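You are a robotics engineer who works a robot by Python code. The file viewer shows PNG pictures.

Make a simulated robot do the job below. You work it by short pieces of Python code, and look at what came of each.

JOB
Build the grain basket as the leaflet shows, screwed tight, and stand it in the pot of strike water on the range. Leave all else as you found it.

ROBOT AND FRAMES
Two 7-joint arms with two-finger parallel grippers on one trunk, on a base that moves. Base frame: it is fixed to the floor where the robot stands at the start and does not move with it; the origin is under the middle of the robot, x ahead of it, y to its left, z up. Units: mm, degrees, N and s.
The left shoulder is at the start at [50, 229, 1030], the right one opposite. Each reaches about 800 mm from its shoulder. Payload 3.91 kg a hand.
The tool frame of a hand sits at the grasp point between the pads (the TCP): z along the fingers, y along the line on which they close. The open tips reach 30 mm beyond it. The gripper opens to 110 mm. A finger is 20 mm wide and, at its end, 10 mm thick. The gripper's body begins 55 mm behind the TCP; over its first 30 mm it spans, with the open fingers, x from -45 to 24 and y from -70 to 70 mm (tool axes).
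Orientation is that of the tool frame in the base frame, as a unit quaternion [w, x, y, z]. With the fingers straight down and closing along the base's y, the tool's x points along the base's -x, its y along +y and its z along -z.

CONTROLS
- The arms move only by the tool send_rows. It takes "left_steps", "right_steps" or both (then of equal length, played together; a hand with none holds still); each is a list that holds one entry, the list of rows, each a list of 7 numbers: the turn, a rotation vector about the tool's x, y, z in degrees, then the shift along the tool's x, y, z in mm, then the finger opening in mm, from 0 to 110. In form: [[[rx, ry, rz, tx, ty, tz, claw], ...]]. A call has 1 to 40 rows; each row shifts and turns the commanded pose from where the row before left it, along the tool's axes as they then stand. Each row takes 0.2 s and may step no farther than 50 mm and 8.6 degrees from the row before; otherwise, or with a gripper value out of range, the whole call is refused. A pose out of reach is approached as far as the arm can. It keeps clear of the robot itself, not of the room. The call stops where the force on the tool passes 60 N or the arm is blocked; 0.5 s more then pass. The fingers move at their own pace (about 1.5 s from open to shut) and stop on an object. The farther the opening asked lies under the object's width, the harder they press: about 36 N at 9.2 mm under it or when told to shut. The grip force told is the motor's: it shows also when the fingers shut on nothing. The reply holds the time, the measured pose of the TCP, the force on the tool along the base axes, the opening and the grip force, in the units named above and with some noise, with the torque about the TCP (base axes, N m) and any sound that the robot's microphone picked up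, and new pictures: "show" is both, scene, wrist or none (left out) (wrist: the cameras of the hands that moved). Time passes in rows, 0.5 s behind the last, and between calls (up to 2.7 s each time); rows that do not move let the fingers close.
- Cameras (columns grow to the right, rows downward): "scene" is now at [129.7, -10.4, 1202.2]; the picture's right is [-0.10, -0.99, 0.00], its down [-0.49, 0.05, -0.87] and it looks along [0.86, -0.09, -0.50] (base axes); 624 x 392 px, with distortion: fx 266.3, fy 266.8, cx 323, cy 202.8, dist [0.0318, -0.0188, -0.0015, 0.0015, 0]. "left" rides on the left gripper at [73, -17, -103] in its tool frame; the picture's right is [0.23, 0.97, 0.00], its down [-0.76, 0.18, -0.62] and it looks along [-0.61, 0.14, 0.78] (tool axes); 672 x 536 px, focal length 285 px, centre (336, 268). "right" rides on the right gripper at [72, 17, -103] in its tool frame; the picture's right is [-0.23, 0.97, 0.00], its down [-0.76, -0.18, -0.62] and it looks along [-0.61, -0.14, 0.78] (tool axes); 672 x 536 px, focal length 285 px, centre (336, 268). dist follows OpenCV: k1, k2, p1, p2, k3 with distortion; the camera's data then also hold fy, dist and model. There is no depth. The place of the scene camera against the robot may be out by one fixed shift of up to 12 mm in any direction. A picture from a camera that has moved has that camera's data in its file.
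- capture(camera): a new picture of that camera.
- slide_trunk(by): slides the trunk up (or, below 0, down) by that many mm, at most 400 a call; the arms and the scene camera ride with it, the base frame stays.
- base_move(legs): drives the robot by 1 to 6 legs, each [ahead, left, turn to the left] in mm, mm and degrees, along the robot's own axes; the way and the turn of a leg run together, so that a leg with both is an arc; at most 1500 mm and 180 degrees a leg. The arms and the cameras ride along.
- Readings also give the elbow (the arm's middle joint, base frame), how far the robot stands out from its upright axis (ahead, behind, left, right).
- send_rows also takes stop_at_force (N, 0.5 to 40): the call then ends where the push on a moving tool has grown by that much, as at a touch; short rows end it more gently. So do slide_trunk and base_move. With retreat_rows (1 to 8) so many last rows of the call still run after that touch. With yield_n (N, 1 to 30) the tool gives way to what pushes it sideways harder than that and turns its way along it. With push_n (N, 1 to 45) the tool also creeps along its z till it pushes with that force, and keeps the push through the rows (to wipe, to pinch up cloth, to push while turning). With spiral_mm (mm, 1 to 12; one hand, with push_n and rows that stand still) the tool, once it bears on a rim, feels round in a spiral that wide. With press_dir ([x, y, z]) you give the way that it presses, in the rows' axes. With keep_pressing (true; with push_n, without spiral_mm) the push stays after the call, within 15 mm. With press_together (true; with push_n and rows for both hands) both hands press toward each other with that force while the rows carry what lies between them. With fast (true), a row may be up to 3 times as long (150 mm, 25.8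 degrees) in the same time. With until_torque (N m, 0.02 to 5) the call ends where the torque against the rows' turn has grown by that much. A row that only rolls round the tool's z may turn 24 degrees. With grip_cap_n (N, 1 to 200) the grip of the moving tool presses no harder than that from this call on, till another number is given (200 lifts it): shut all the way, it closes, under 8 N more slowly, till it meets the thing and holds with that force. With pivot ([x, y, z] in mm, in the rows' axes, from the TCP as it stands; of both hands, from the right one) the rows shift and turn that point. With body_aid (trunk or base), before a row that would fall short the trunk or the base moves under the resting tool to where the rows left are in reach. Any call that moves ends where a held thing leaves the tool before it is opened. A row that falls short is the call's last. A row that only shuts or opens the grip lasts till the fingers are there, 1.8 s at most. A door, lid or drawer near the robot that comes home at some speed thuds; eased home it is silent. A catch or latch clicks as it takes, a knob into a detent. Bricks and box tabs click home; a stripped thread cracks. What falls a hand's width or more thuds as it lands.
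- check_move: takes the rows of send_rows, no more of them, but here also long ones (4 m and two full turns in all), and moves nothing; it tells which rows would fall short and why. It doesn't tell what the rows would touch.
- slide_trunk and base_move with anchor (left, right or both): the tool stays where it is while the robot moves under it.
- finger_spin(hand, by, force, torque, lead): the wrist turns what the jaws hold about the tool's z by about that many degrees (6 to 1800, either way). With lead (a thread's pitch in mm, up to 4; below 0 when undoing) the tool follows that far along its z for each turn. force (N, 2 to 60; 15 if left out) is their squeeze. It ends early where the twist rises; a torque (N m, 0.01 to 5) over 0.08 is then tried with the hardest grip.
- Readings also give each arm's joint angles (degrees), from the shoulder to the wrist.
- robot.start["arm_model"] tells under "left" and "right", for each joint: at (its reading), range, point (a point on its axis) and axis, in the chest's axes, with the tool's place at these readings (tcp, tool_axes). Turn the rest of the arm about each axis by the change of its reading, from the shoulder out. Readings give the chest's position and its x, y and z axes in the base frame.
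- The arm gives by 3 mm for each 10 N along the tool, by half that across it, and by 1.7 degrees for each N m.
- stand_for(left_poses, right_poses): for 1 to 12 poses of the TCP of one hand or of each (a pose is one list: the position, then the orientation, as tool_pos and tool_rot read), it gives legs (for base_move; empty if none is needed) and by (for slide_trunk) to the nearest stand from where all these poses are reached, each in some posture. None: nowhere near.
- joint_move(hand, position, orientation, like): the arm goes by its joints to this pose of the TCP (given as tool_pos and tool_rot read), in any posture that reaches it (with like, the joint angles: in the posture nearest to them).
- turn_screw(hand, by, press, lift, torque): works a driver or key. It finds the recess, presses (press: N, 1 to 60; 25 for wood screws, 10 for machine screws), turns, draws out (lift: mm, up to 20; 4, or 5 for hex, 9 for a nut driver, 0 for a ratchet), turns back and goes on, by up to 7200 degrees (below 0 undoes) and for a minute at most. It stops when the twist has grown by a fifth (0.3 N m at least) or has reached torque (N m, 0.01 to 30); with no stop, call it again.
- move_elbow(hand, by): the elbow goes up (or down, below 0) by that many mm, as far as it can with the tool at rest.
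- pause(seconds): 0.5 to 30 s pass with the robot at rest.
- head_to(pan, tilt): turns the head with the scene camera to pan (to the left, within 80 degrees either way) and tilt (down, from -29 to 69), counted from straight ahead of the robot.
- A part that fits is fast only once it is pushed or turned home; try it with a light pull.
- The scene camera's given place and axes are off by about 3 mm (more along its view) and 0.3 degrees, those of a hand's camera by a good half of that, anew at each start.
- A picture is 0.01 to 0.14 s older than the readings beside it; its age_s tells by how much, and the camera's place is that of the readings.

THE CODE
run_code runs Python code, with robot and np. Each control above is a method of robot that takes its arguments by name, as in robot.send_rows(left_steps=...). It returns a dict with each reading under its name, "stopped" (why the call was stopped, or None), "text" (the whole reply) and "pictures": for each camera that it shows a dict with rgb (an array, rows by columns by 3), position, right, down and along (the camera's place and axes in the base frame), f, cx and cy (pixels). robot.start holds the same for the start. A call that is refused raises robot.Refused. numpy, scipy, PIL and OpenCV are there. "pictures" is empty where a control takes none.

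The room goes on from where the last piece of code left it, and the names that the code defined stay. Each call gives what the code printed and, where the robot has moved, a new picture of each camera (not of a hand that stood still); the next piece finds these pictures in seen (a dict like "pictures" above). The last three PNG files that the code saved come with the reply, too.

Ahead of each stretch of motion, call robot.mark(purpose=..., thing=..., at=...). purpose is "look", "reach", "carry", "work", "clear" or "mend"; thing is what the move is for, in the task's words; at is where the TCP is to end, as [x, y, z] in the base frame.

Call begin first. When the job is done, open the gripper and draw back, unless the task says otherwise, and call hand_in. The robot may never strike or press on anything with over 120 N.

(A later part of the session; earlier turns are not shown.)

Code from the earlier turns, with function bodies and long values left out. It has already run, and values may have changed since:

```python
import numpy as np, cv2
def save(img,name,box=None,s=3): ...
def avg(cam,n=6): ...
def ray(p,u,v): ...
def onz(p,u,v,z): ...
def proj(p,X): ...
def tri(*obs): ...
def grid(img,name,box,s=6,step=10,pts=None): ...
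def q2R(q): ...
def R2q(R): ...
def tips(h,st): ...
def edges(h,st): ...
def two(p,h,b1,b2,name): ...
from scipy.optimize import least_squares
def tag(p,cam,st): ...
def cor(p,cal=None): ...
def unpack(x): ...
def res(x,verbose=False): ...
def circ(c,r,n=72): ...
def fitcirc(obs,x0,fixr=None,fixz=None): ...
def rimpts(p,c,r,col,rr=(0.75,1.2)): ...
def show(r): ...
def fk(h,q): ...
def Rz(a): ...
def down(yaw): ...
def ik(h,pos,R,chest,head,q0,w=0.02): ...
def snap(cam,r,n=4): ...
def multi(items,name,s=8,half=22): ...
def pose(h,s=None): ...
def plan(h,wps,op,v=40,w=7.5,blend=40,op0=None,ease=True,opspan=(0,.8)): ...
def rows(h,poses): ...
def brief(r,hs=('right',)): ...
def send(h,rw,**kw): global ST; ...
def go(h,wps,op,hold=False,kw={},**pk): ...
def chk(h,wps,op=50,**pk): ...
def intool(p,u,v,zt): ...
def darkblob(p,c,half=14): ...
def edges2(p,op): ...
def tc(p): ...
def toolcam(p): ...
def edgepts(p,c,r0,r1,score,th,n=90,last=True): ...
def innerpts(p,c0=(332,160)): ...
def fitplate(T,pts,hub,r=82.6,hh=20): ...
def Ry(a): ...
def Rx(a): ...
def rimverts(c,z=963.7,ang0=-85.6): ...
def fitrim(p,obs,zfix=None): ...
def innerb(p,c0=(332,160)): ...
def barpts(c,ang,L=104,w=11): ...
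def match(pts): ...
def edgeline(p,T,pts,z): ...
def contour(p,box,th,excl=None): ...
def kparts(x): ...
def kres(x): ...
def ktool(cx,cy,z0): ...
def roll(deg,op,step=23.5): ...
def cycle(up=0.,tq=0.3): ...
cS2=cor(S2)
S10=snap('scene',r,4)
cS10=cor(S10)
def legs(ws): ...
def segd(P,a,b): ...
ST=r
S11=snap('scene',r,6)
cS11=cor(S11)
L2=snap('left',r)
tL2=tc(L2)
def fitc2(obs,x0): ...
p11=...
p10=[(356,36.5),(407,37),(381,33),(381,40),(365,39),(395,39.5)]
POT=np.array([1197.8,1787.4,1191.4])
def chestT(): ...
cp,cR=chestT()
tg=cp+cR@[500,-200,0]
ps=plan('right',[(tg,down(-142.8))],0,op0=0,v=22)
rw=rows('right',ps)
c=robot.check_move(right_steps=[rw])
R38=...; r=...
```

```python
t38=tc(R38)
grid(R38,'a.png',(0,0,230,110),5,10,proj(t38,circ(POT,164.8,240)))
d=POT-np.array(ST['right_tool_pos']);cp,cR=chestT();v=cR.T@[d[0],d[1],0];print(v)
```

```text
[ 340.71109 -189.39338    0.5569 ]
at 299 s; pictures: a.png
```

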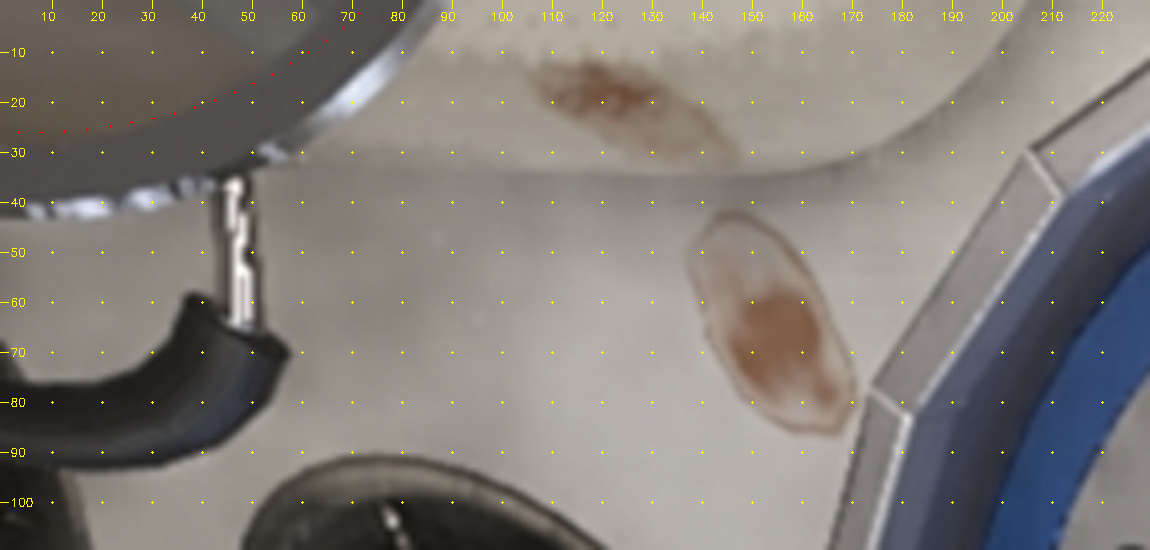

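```python
robot.mark(purpose="carry",thing="grain basket",at=[1198,1787,1427])
r=robot.base_move(legs=[[340.5,-189.5,0]]);ST=r;brief(r);print(r['robot x, y, heading'])
r=robot.head_to(pan=-22,tilt=36);ST=r
S13=snap('scene',r,6);cS13=cor(S13);R39=snap('right',r);t39=tc(R39);L3=snap('left',r);tL3=tc(L3)
grid(S13,'a.png',(170,60,480,392),4,10,proj(cS13,circ(POT,164.8,120)))
grid(R39,'b.png',(0,0,672,400),2,20,proj(t39,circ(POT,164.8,120)))
```

```text
t 309.1 stopped: None
right [1196.3, 1786.7, 1427.4] yaw -142.7 z [ 0.001  0.003 -1.   ] F [0.3, -0.2, -15.4] T [-0.07, -0.02, 0.02] op 20.9 g 35.8 q [136.2, 21.4, -110.6, 52.8, -54.4, 114.0, 97.2] elb [1371.8, 1580.1, 1486.9]
[1117.1, 1257.0, 102.9]
at 310 s; pictures: scene, right, left, a.png, b.png
```

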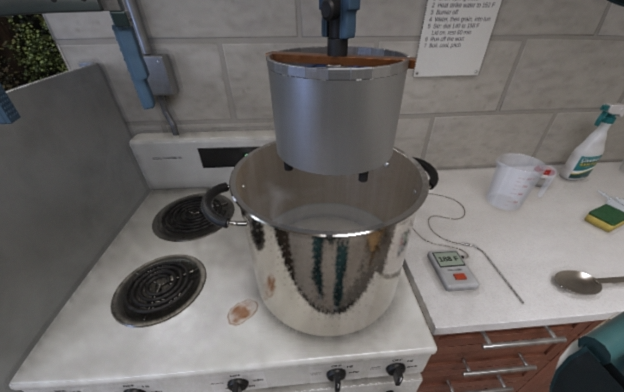

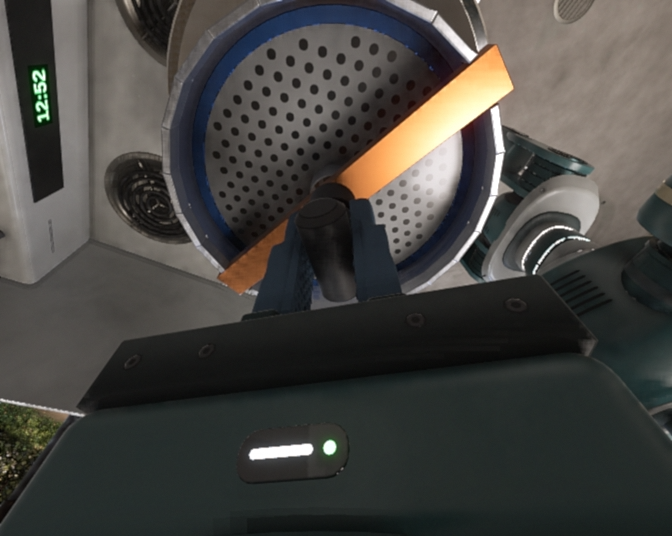

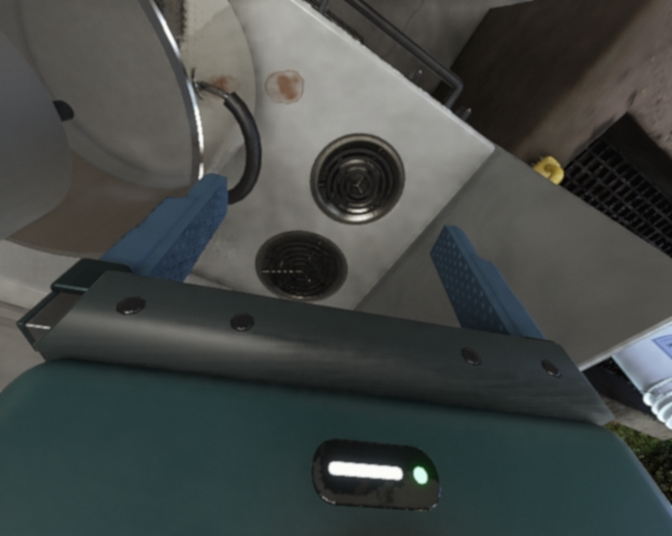

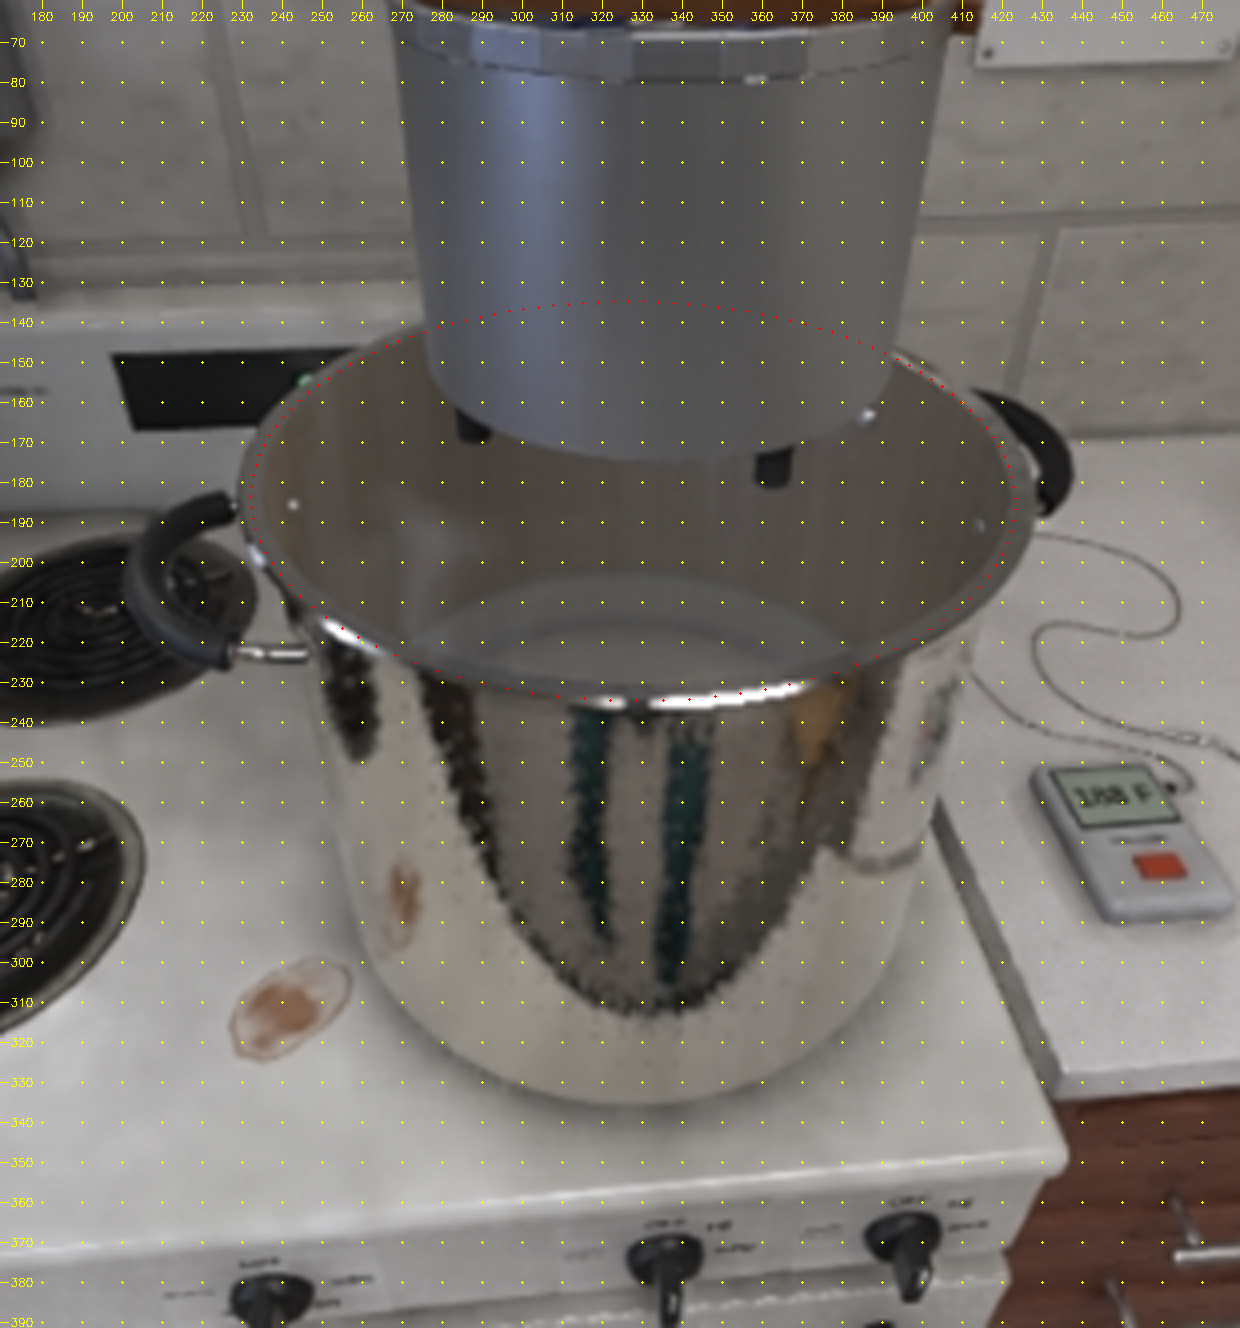

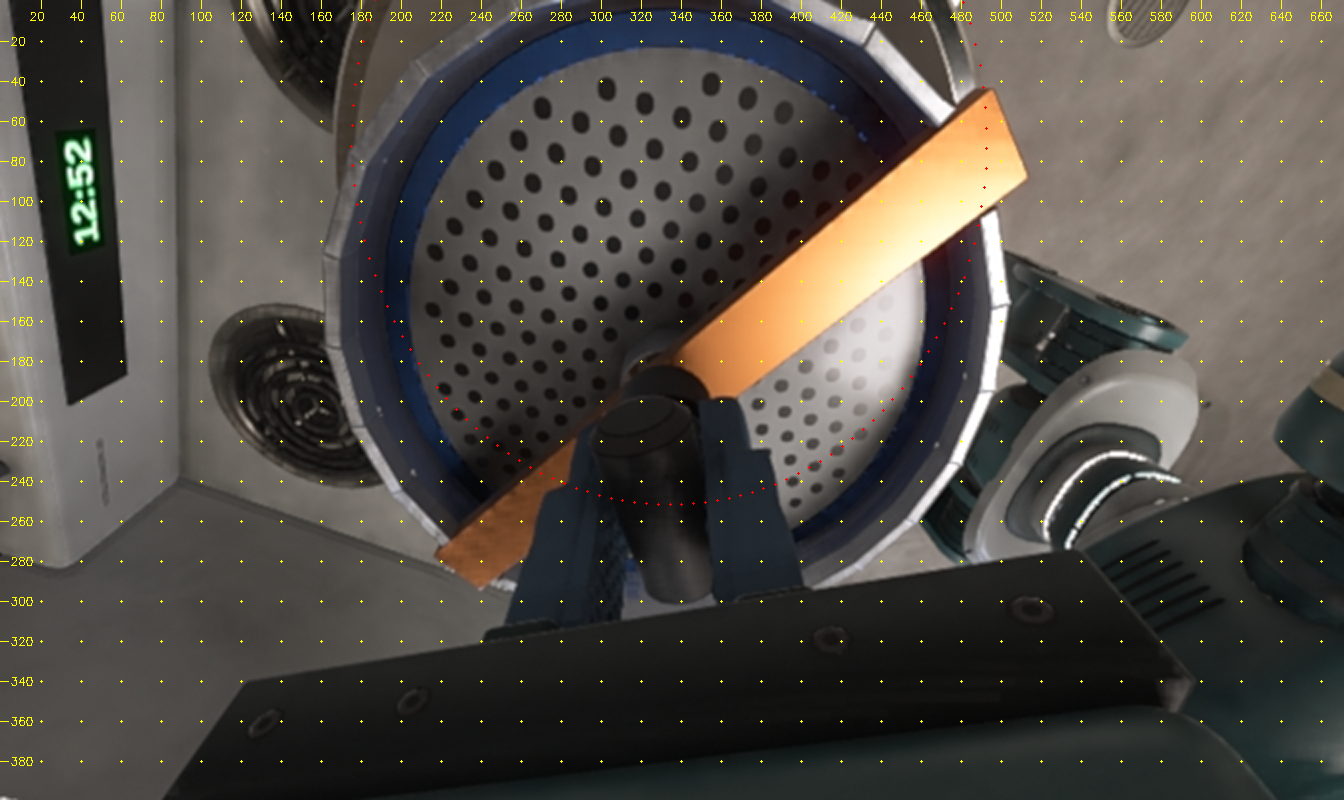

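```python
robot.mark(purpose="carry",thing="grain basket",at=[1194,1792,1125])
ps=plan('right',[((1194,1792,1380),down(-142.7)),((1194,1792,1190),down(-142.7))],0,op0=0,v=24,blend=20)
rw=rows('right',ps);c=robot.check_move(right_steps=[rw+[[0,0,0,0,0,90,0]]]);print(c['text'])
r=send('right',rw)
if not r['stopped']:
    r=send('right',[[0,0,0,0,0,4.5,0]]*22,stop_at_force=12)
S14=snap('scene',r,4);save(S14,'a.png',(190,40,480,360),4)
```

```text
every row is in reach
t 313.1 stopped: None
right [1193.4, 1791.2, 1190.6] yaw -142.7 z [ 0.001  0.003 -1.   ] F [-1.1, 0.0, -15.5] T [-0.01, 0.03, -0.01] op 20.9 g 36.0 q [123.2, 34.6, -120.1, 88.0, -62.9, 82.1, 110.3] elb [1436.7, 1615.3, 1413.6]
  > right joints allow a turn about the tool's z of: [70.0, -280.0]
t 316.5 stopped: stopped in row 15 (right hand): the force on the tool changed by as much as was asked; the commanded pose now lies on the row's line, as far along as the tool got
right [1193.3, 1792.0, 1136.1] yaw -142.7 z [ 0.002  0.001 -1.   ] F [0.7, 0.1, -12.9] T [0.02, 0.02, -0.05] op 20.9 g 36.0 q [118.1, 35.3, -121.9, 90.5, -66.9, 76.2, 111.9] elb [1434.5, 1622.9, 1389.4]
  > right joints allow a turn about the tool's z of: [70.0, -280.0]
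  > stopped in row 15 (right hand): the force on the tool changed by as much as was asked; the commanded pose now lies on the row's line, as far along as the tool got
at 316 s; pictures: scene, right, a.png
```

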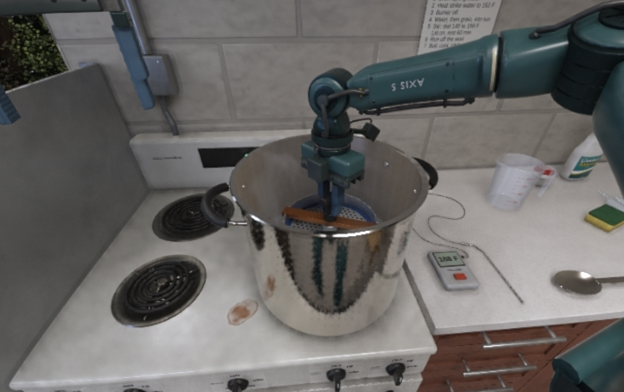

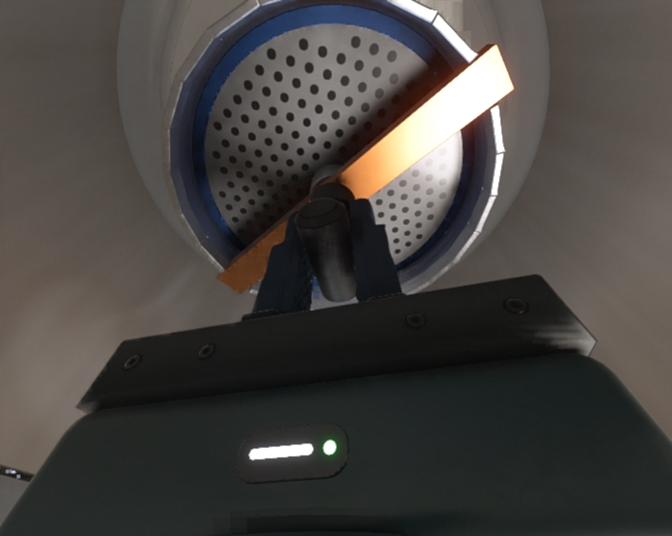

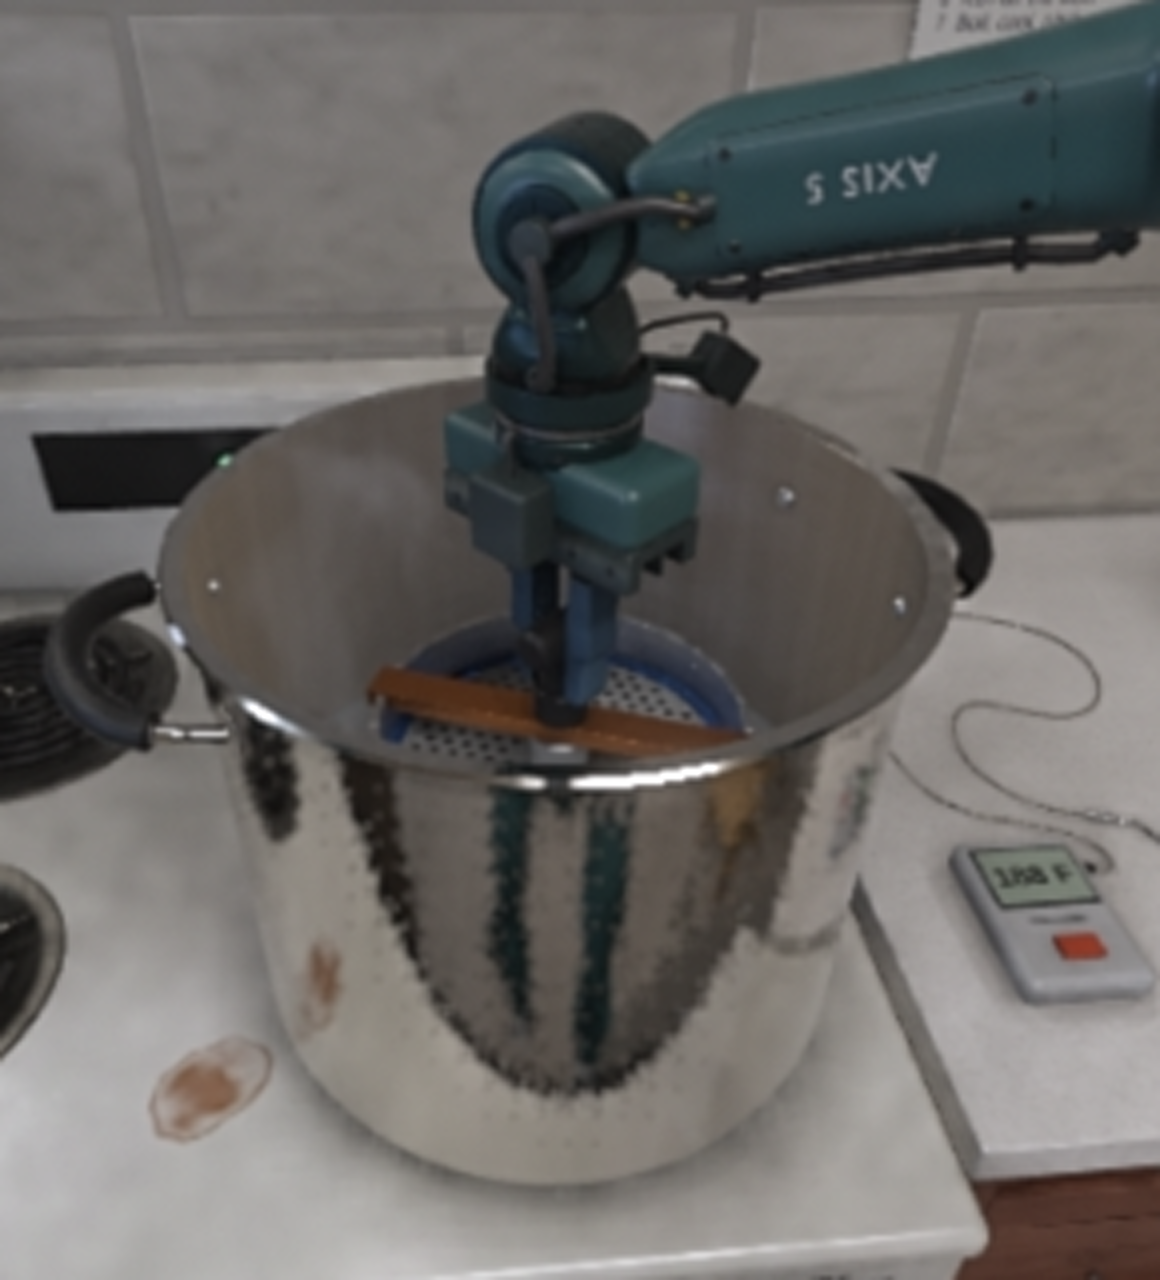

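```python
r=send('right',[[0,0,0,0,0,1.1,0]]*4+[[0,0,0,0,0,0,0]]*3)
```

```text
t 317.9 stopped: None
right [1193.0, 1791.7, 1137.8] yaw -142.8 z [ 0.003  0.003 -1.   ] F [0.6, 3.6, -4.5] T [0.0, -0.08, 0.03] op 20.9 g 36.5 q [118.2, 35.3, -121.9, 90.7, -67.1, 76.1, 112.1] elb [1434.5, 1622.9, 1389.4]
  > left_mean force: [-0.03, 0.15, 0.01]
  > right_mean force: [0.76, 3.11, -5.41]
  > right joints allow a turn about the tool's z of: [70.0, -280.0]
at 318 s; pictures: scene
```

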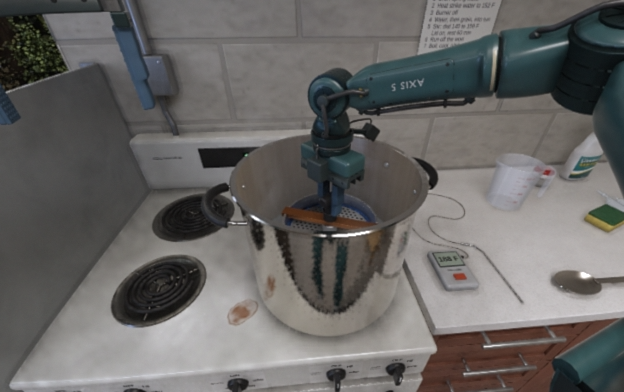

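```python
robot.mark(purpose="clear",thing="grain basket",at=[1193,1792,1290])
tp,tR=pose('right')
ps=[(tp+[0,0,-1.5],tR,0),(tp+[0,0,-1.5],tR,50)]+plan('right',[((tp[0],tp[1],1290),None)],70,op0=50,v=32)
r=send('right',rows('right',ps))
R40=snap('right',r);t40=tc(R40);S15=snap('scene',r,4)
save(R40,'a.png',(90,0,580,330),2.5)
save(S15,'b.png',(190,100,480,360),4)
```

```text
t 321.6 stopped: None
right [1194.5, 1792.7, 1281.8] yaw -142.6 z [-0.001  0.004 -1.   ] F [0.3, 0.1, 0.0] T [0.04, -0.01, 0.0] op 69.9 g 0.0 q [129.1, 32.3, -115.7, 79.0, -57.9, 93.7, 106.3] elb [1425.1, 1603.0, 1441.4]
  > right joints allow a turn about the tool's z of: [80.0, -280.0]
at 322 s; pictures: scene, right, a.png, b.png
```

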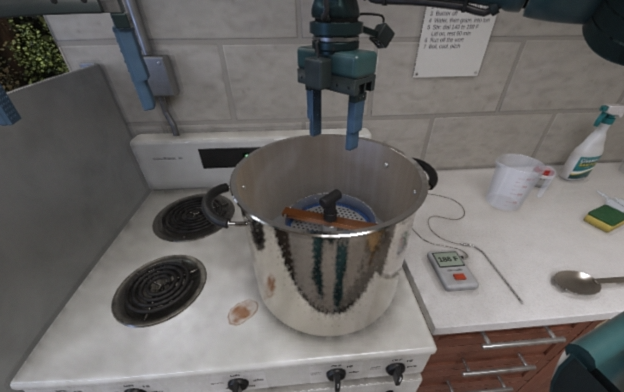

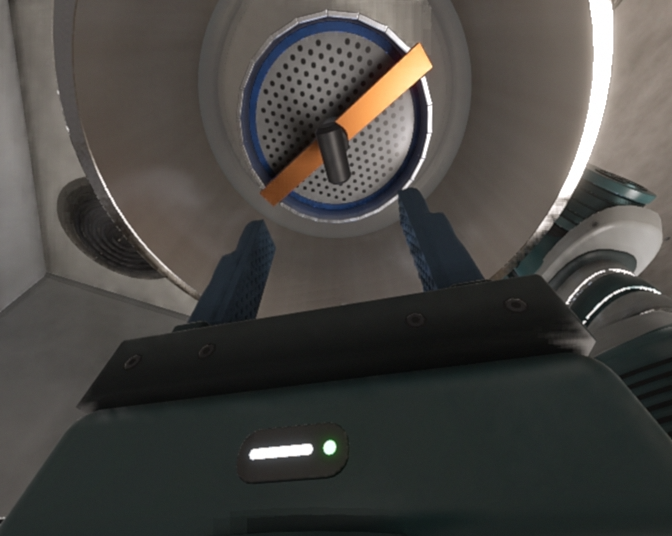

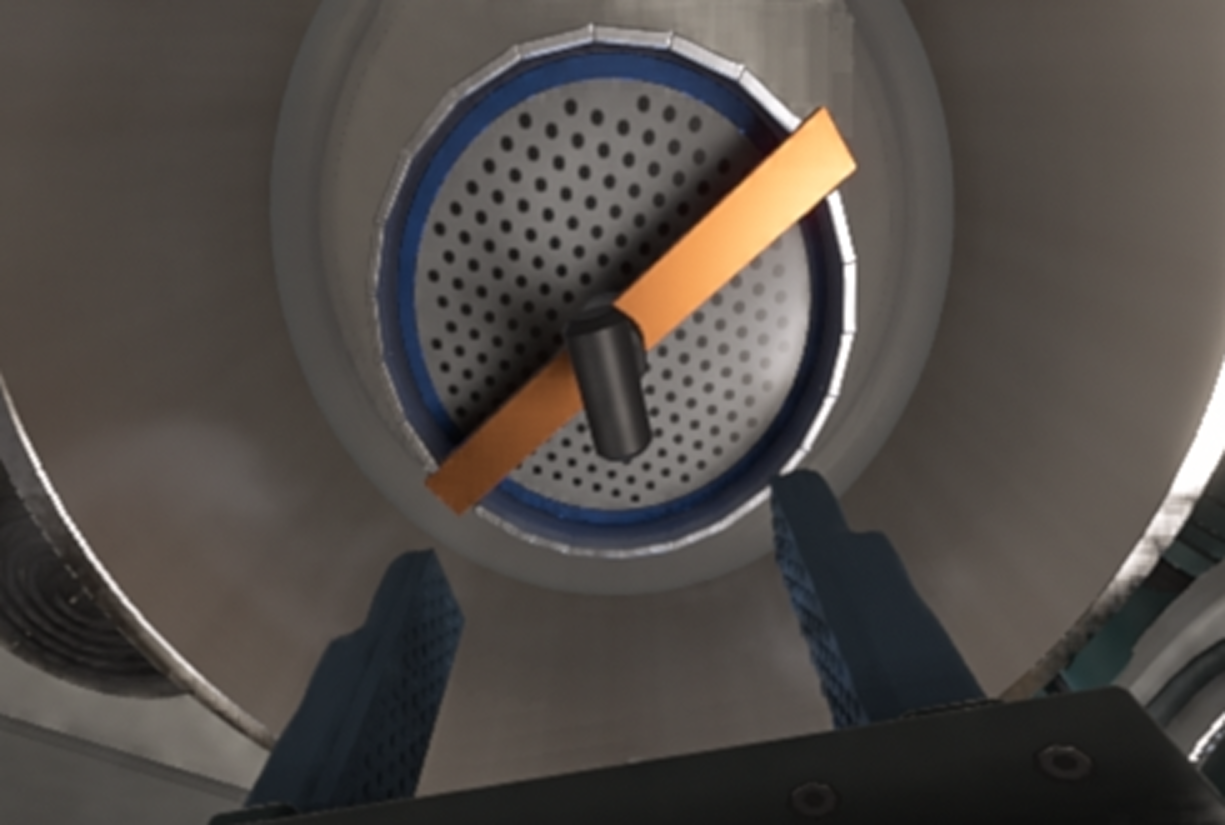

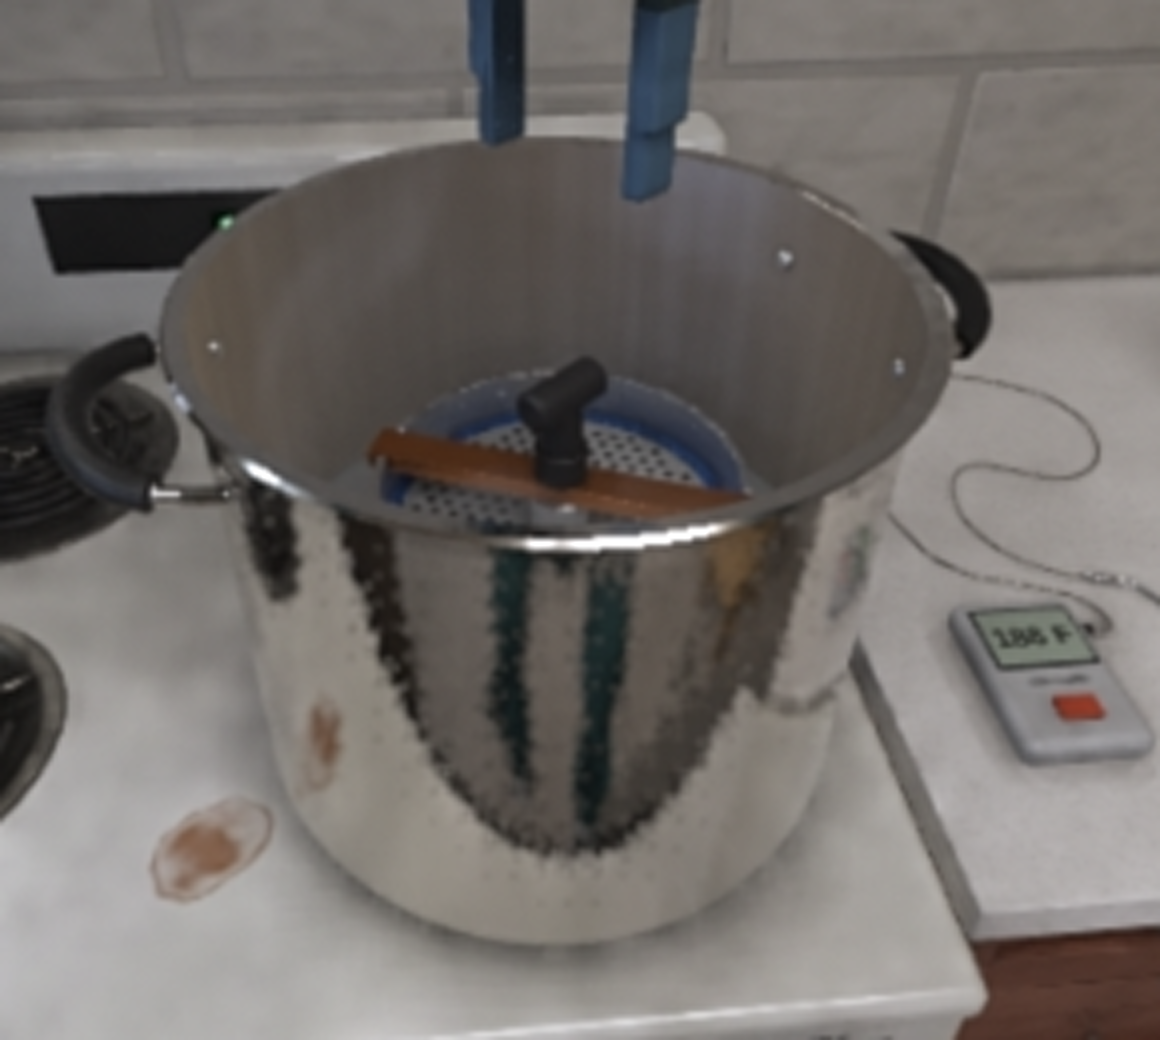

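```python
robot.mark(purpose="clear",thing="pot of strike water",at=[1257,1520,1282])
r=robot.base_move(legs=[[-280,0,0]]);ST=r;brief(r,('right','left'))
```

```text
t 323.4 stopped: None
right [1259.7, 1513.9, 1284.6] yaw -142.7 z [-0.003  0.003 -1.   ] F [-0.3, -0.2, 0.4] T [0.05, 0.04, -0.01] op 69.9 g 0.0 q [129.0, 32.3, -115.7, 79.0, -57.9, 93.6, 106.3] elb [1490.9, 1325.4, 1442.2]
left [978.7, 1410.6, 1374.3] yaw 103.2 z [-0.     0.003 -1.   ] F [-0.2, -0.4, 0.2] T [0.02, 0.0, 0.04] op 109.9 g 0.0 q [119.7, 19.4, -82.2, 69.4, -68.1, 115.2, -123.1] elb [806.2, 1205.7, 1427.7]
at 323 s; pictures: scene, right, left
```

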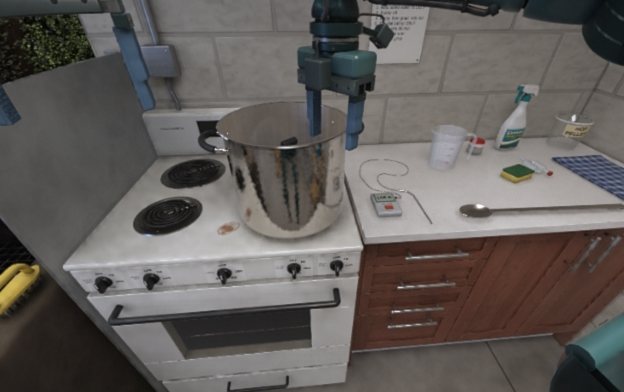

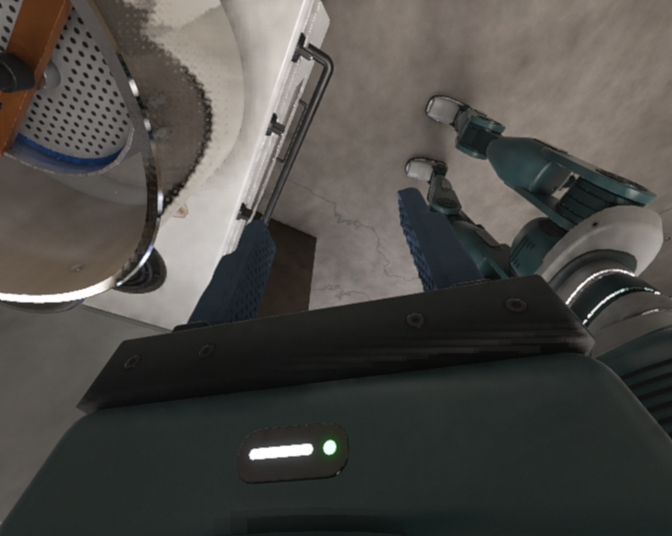

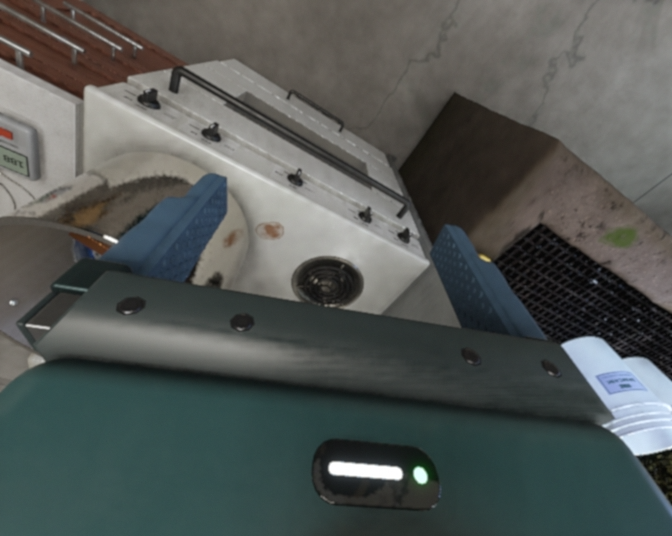

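Request:
hand_in()

```text
Handed in.
```

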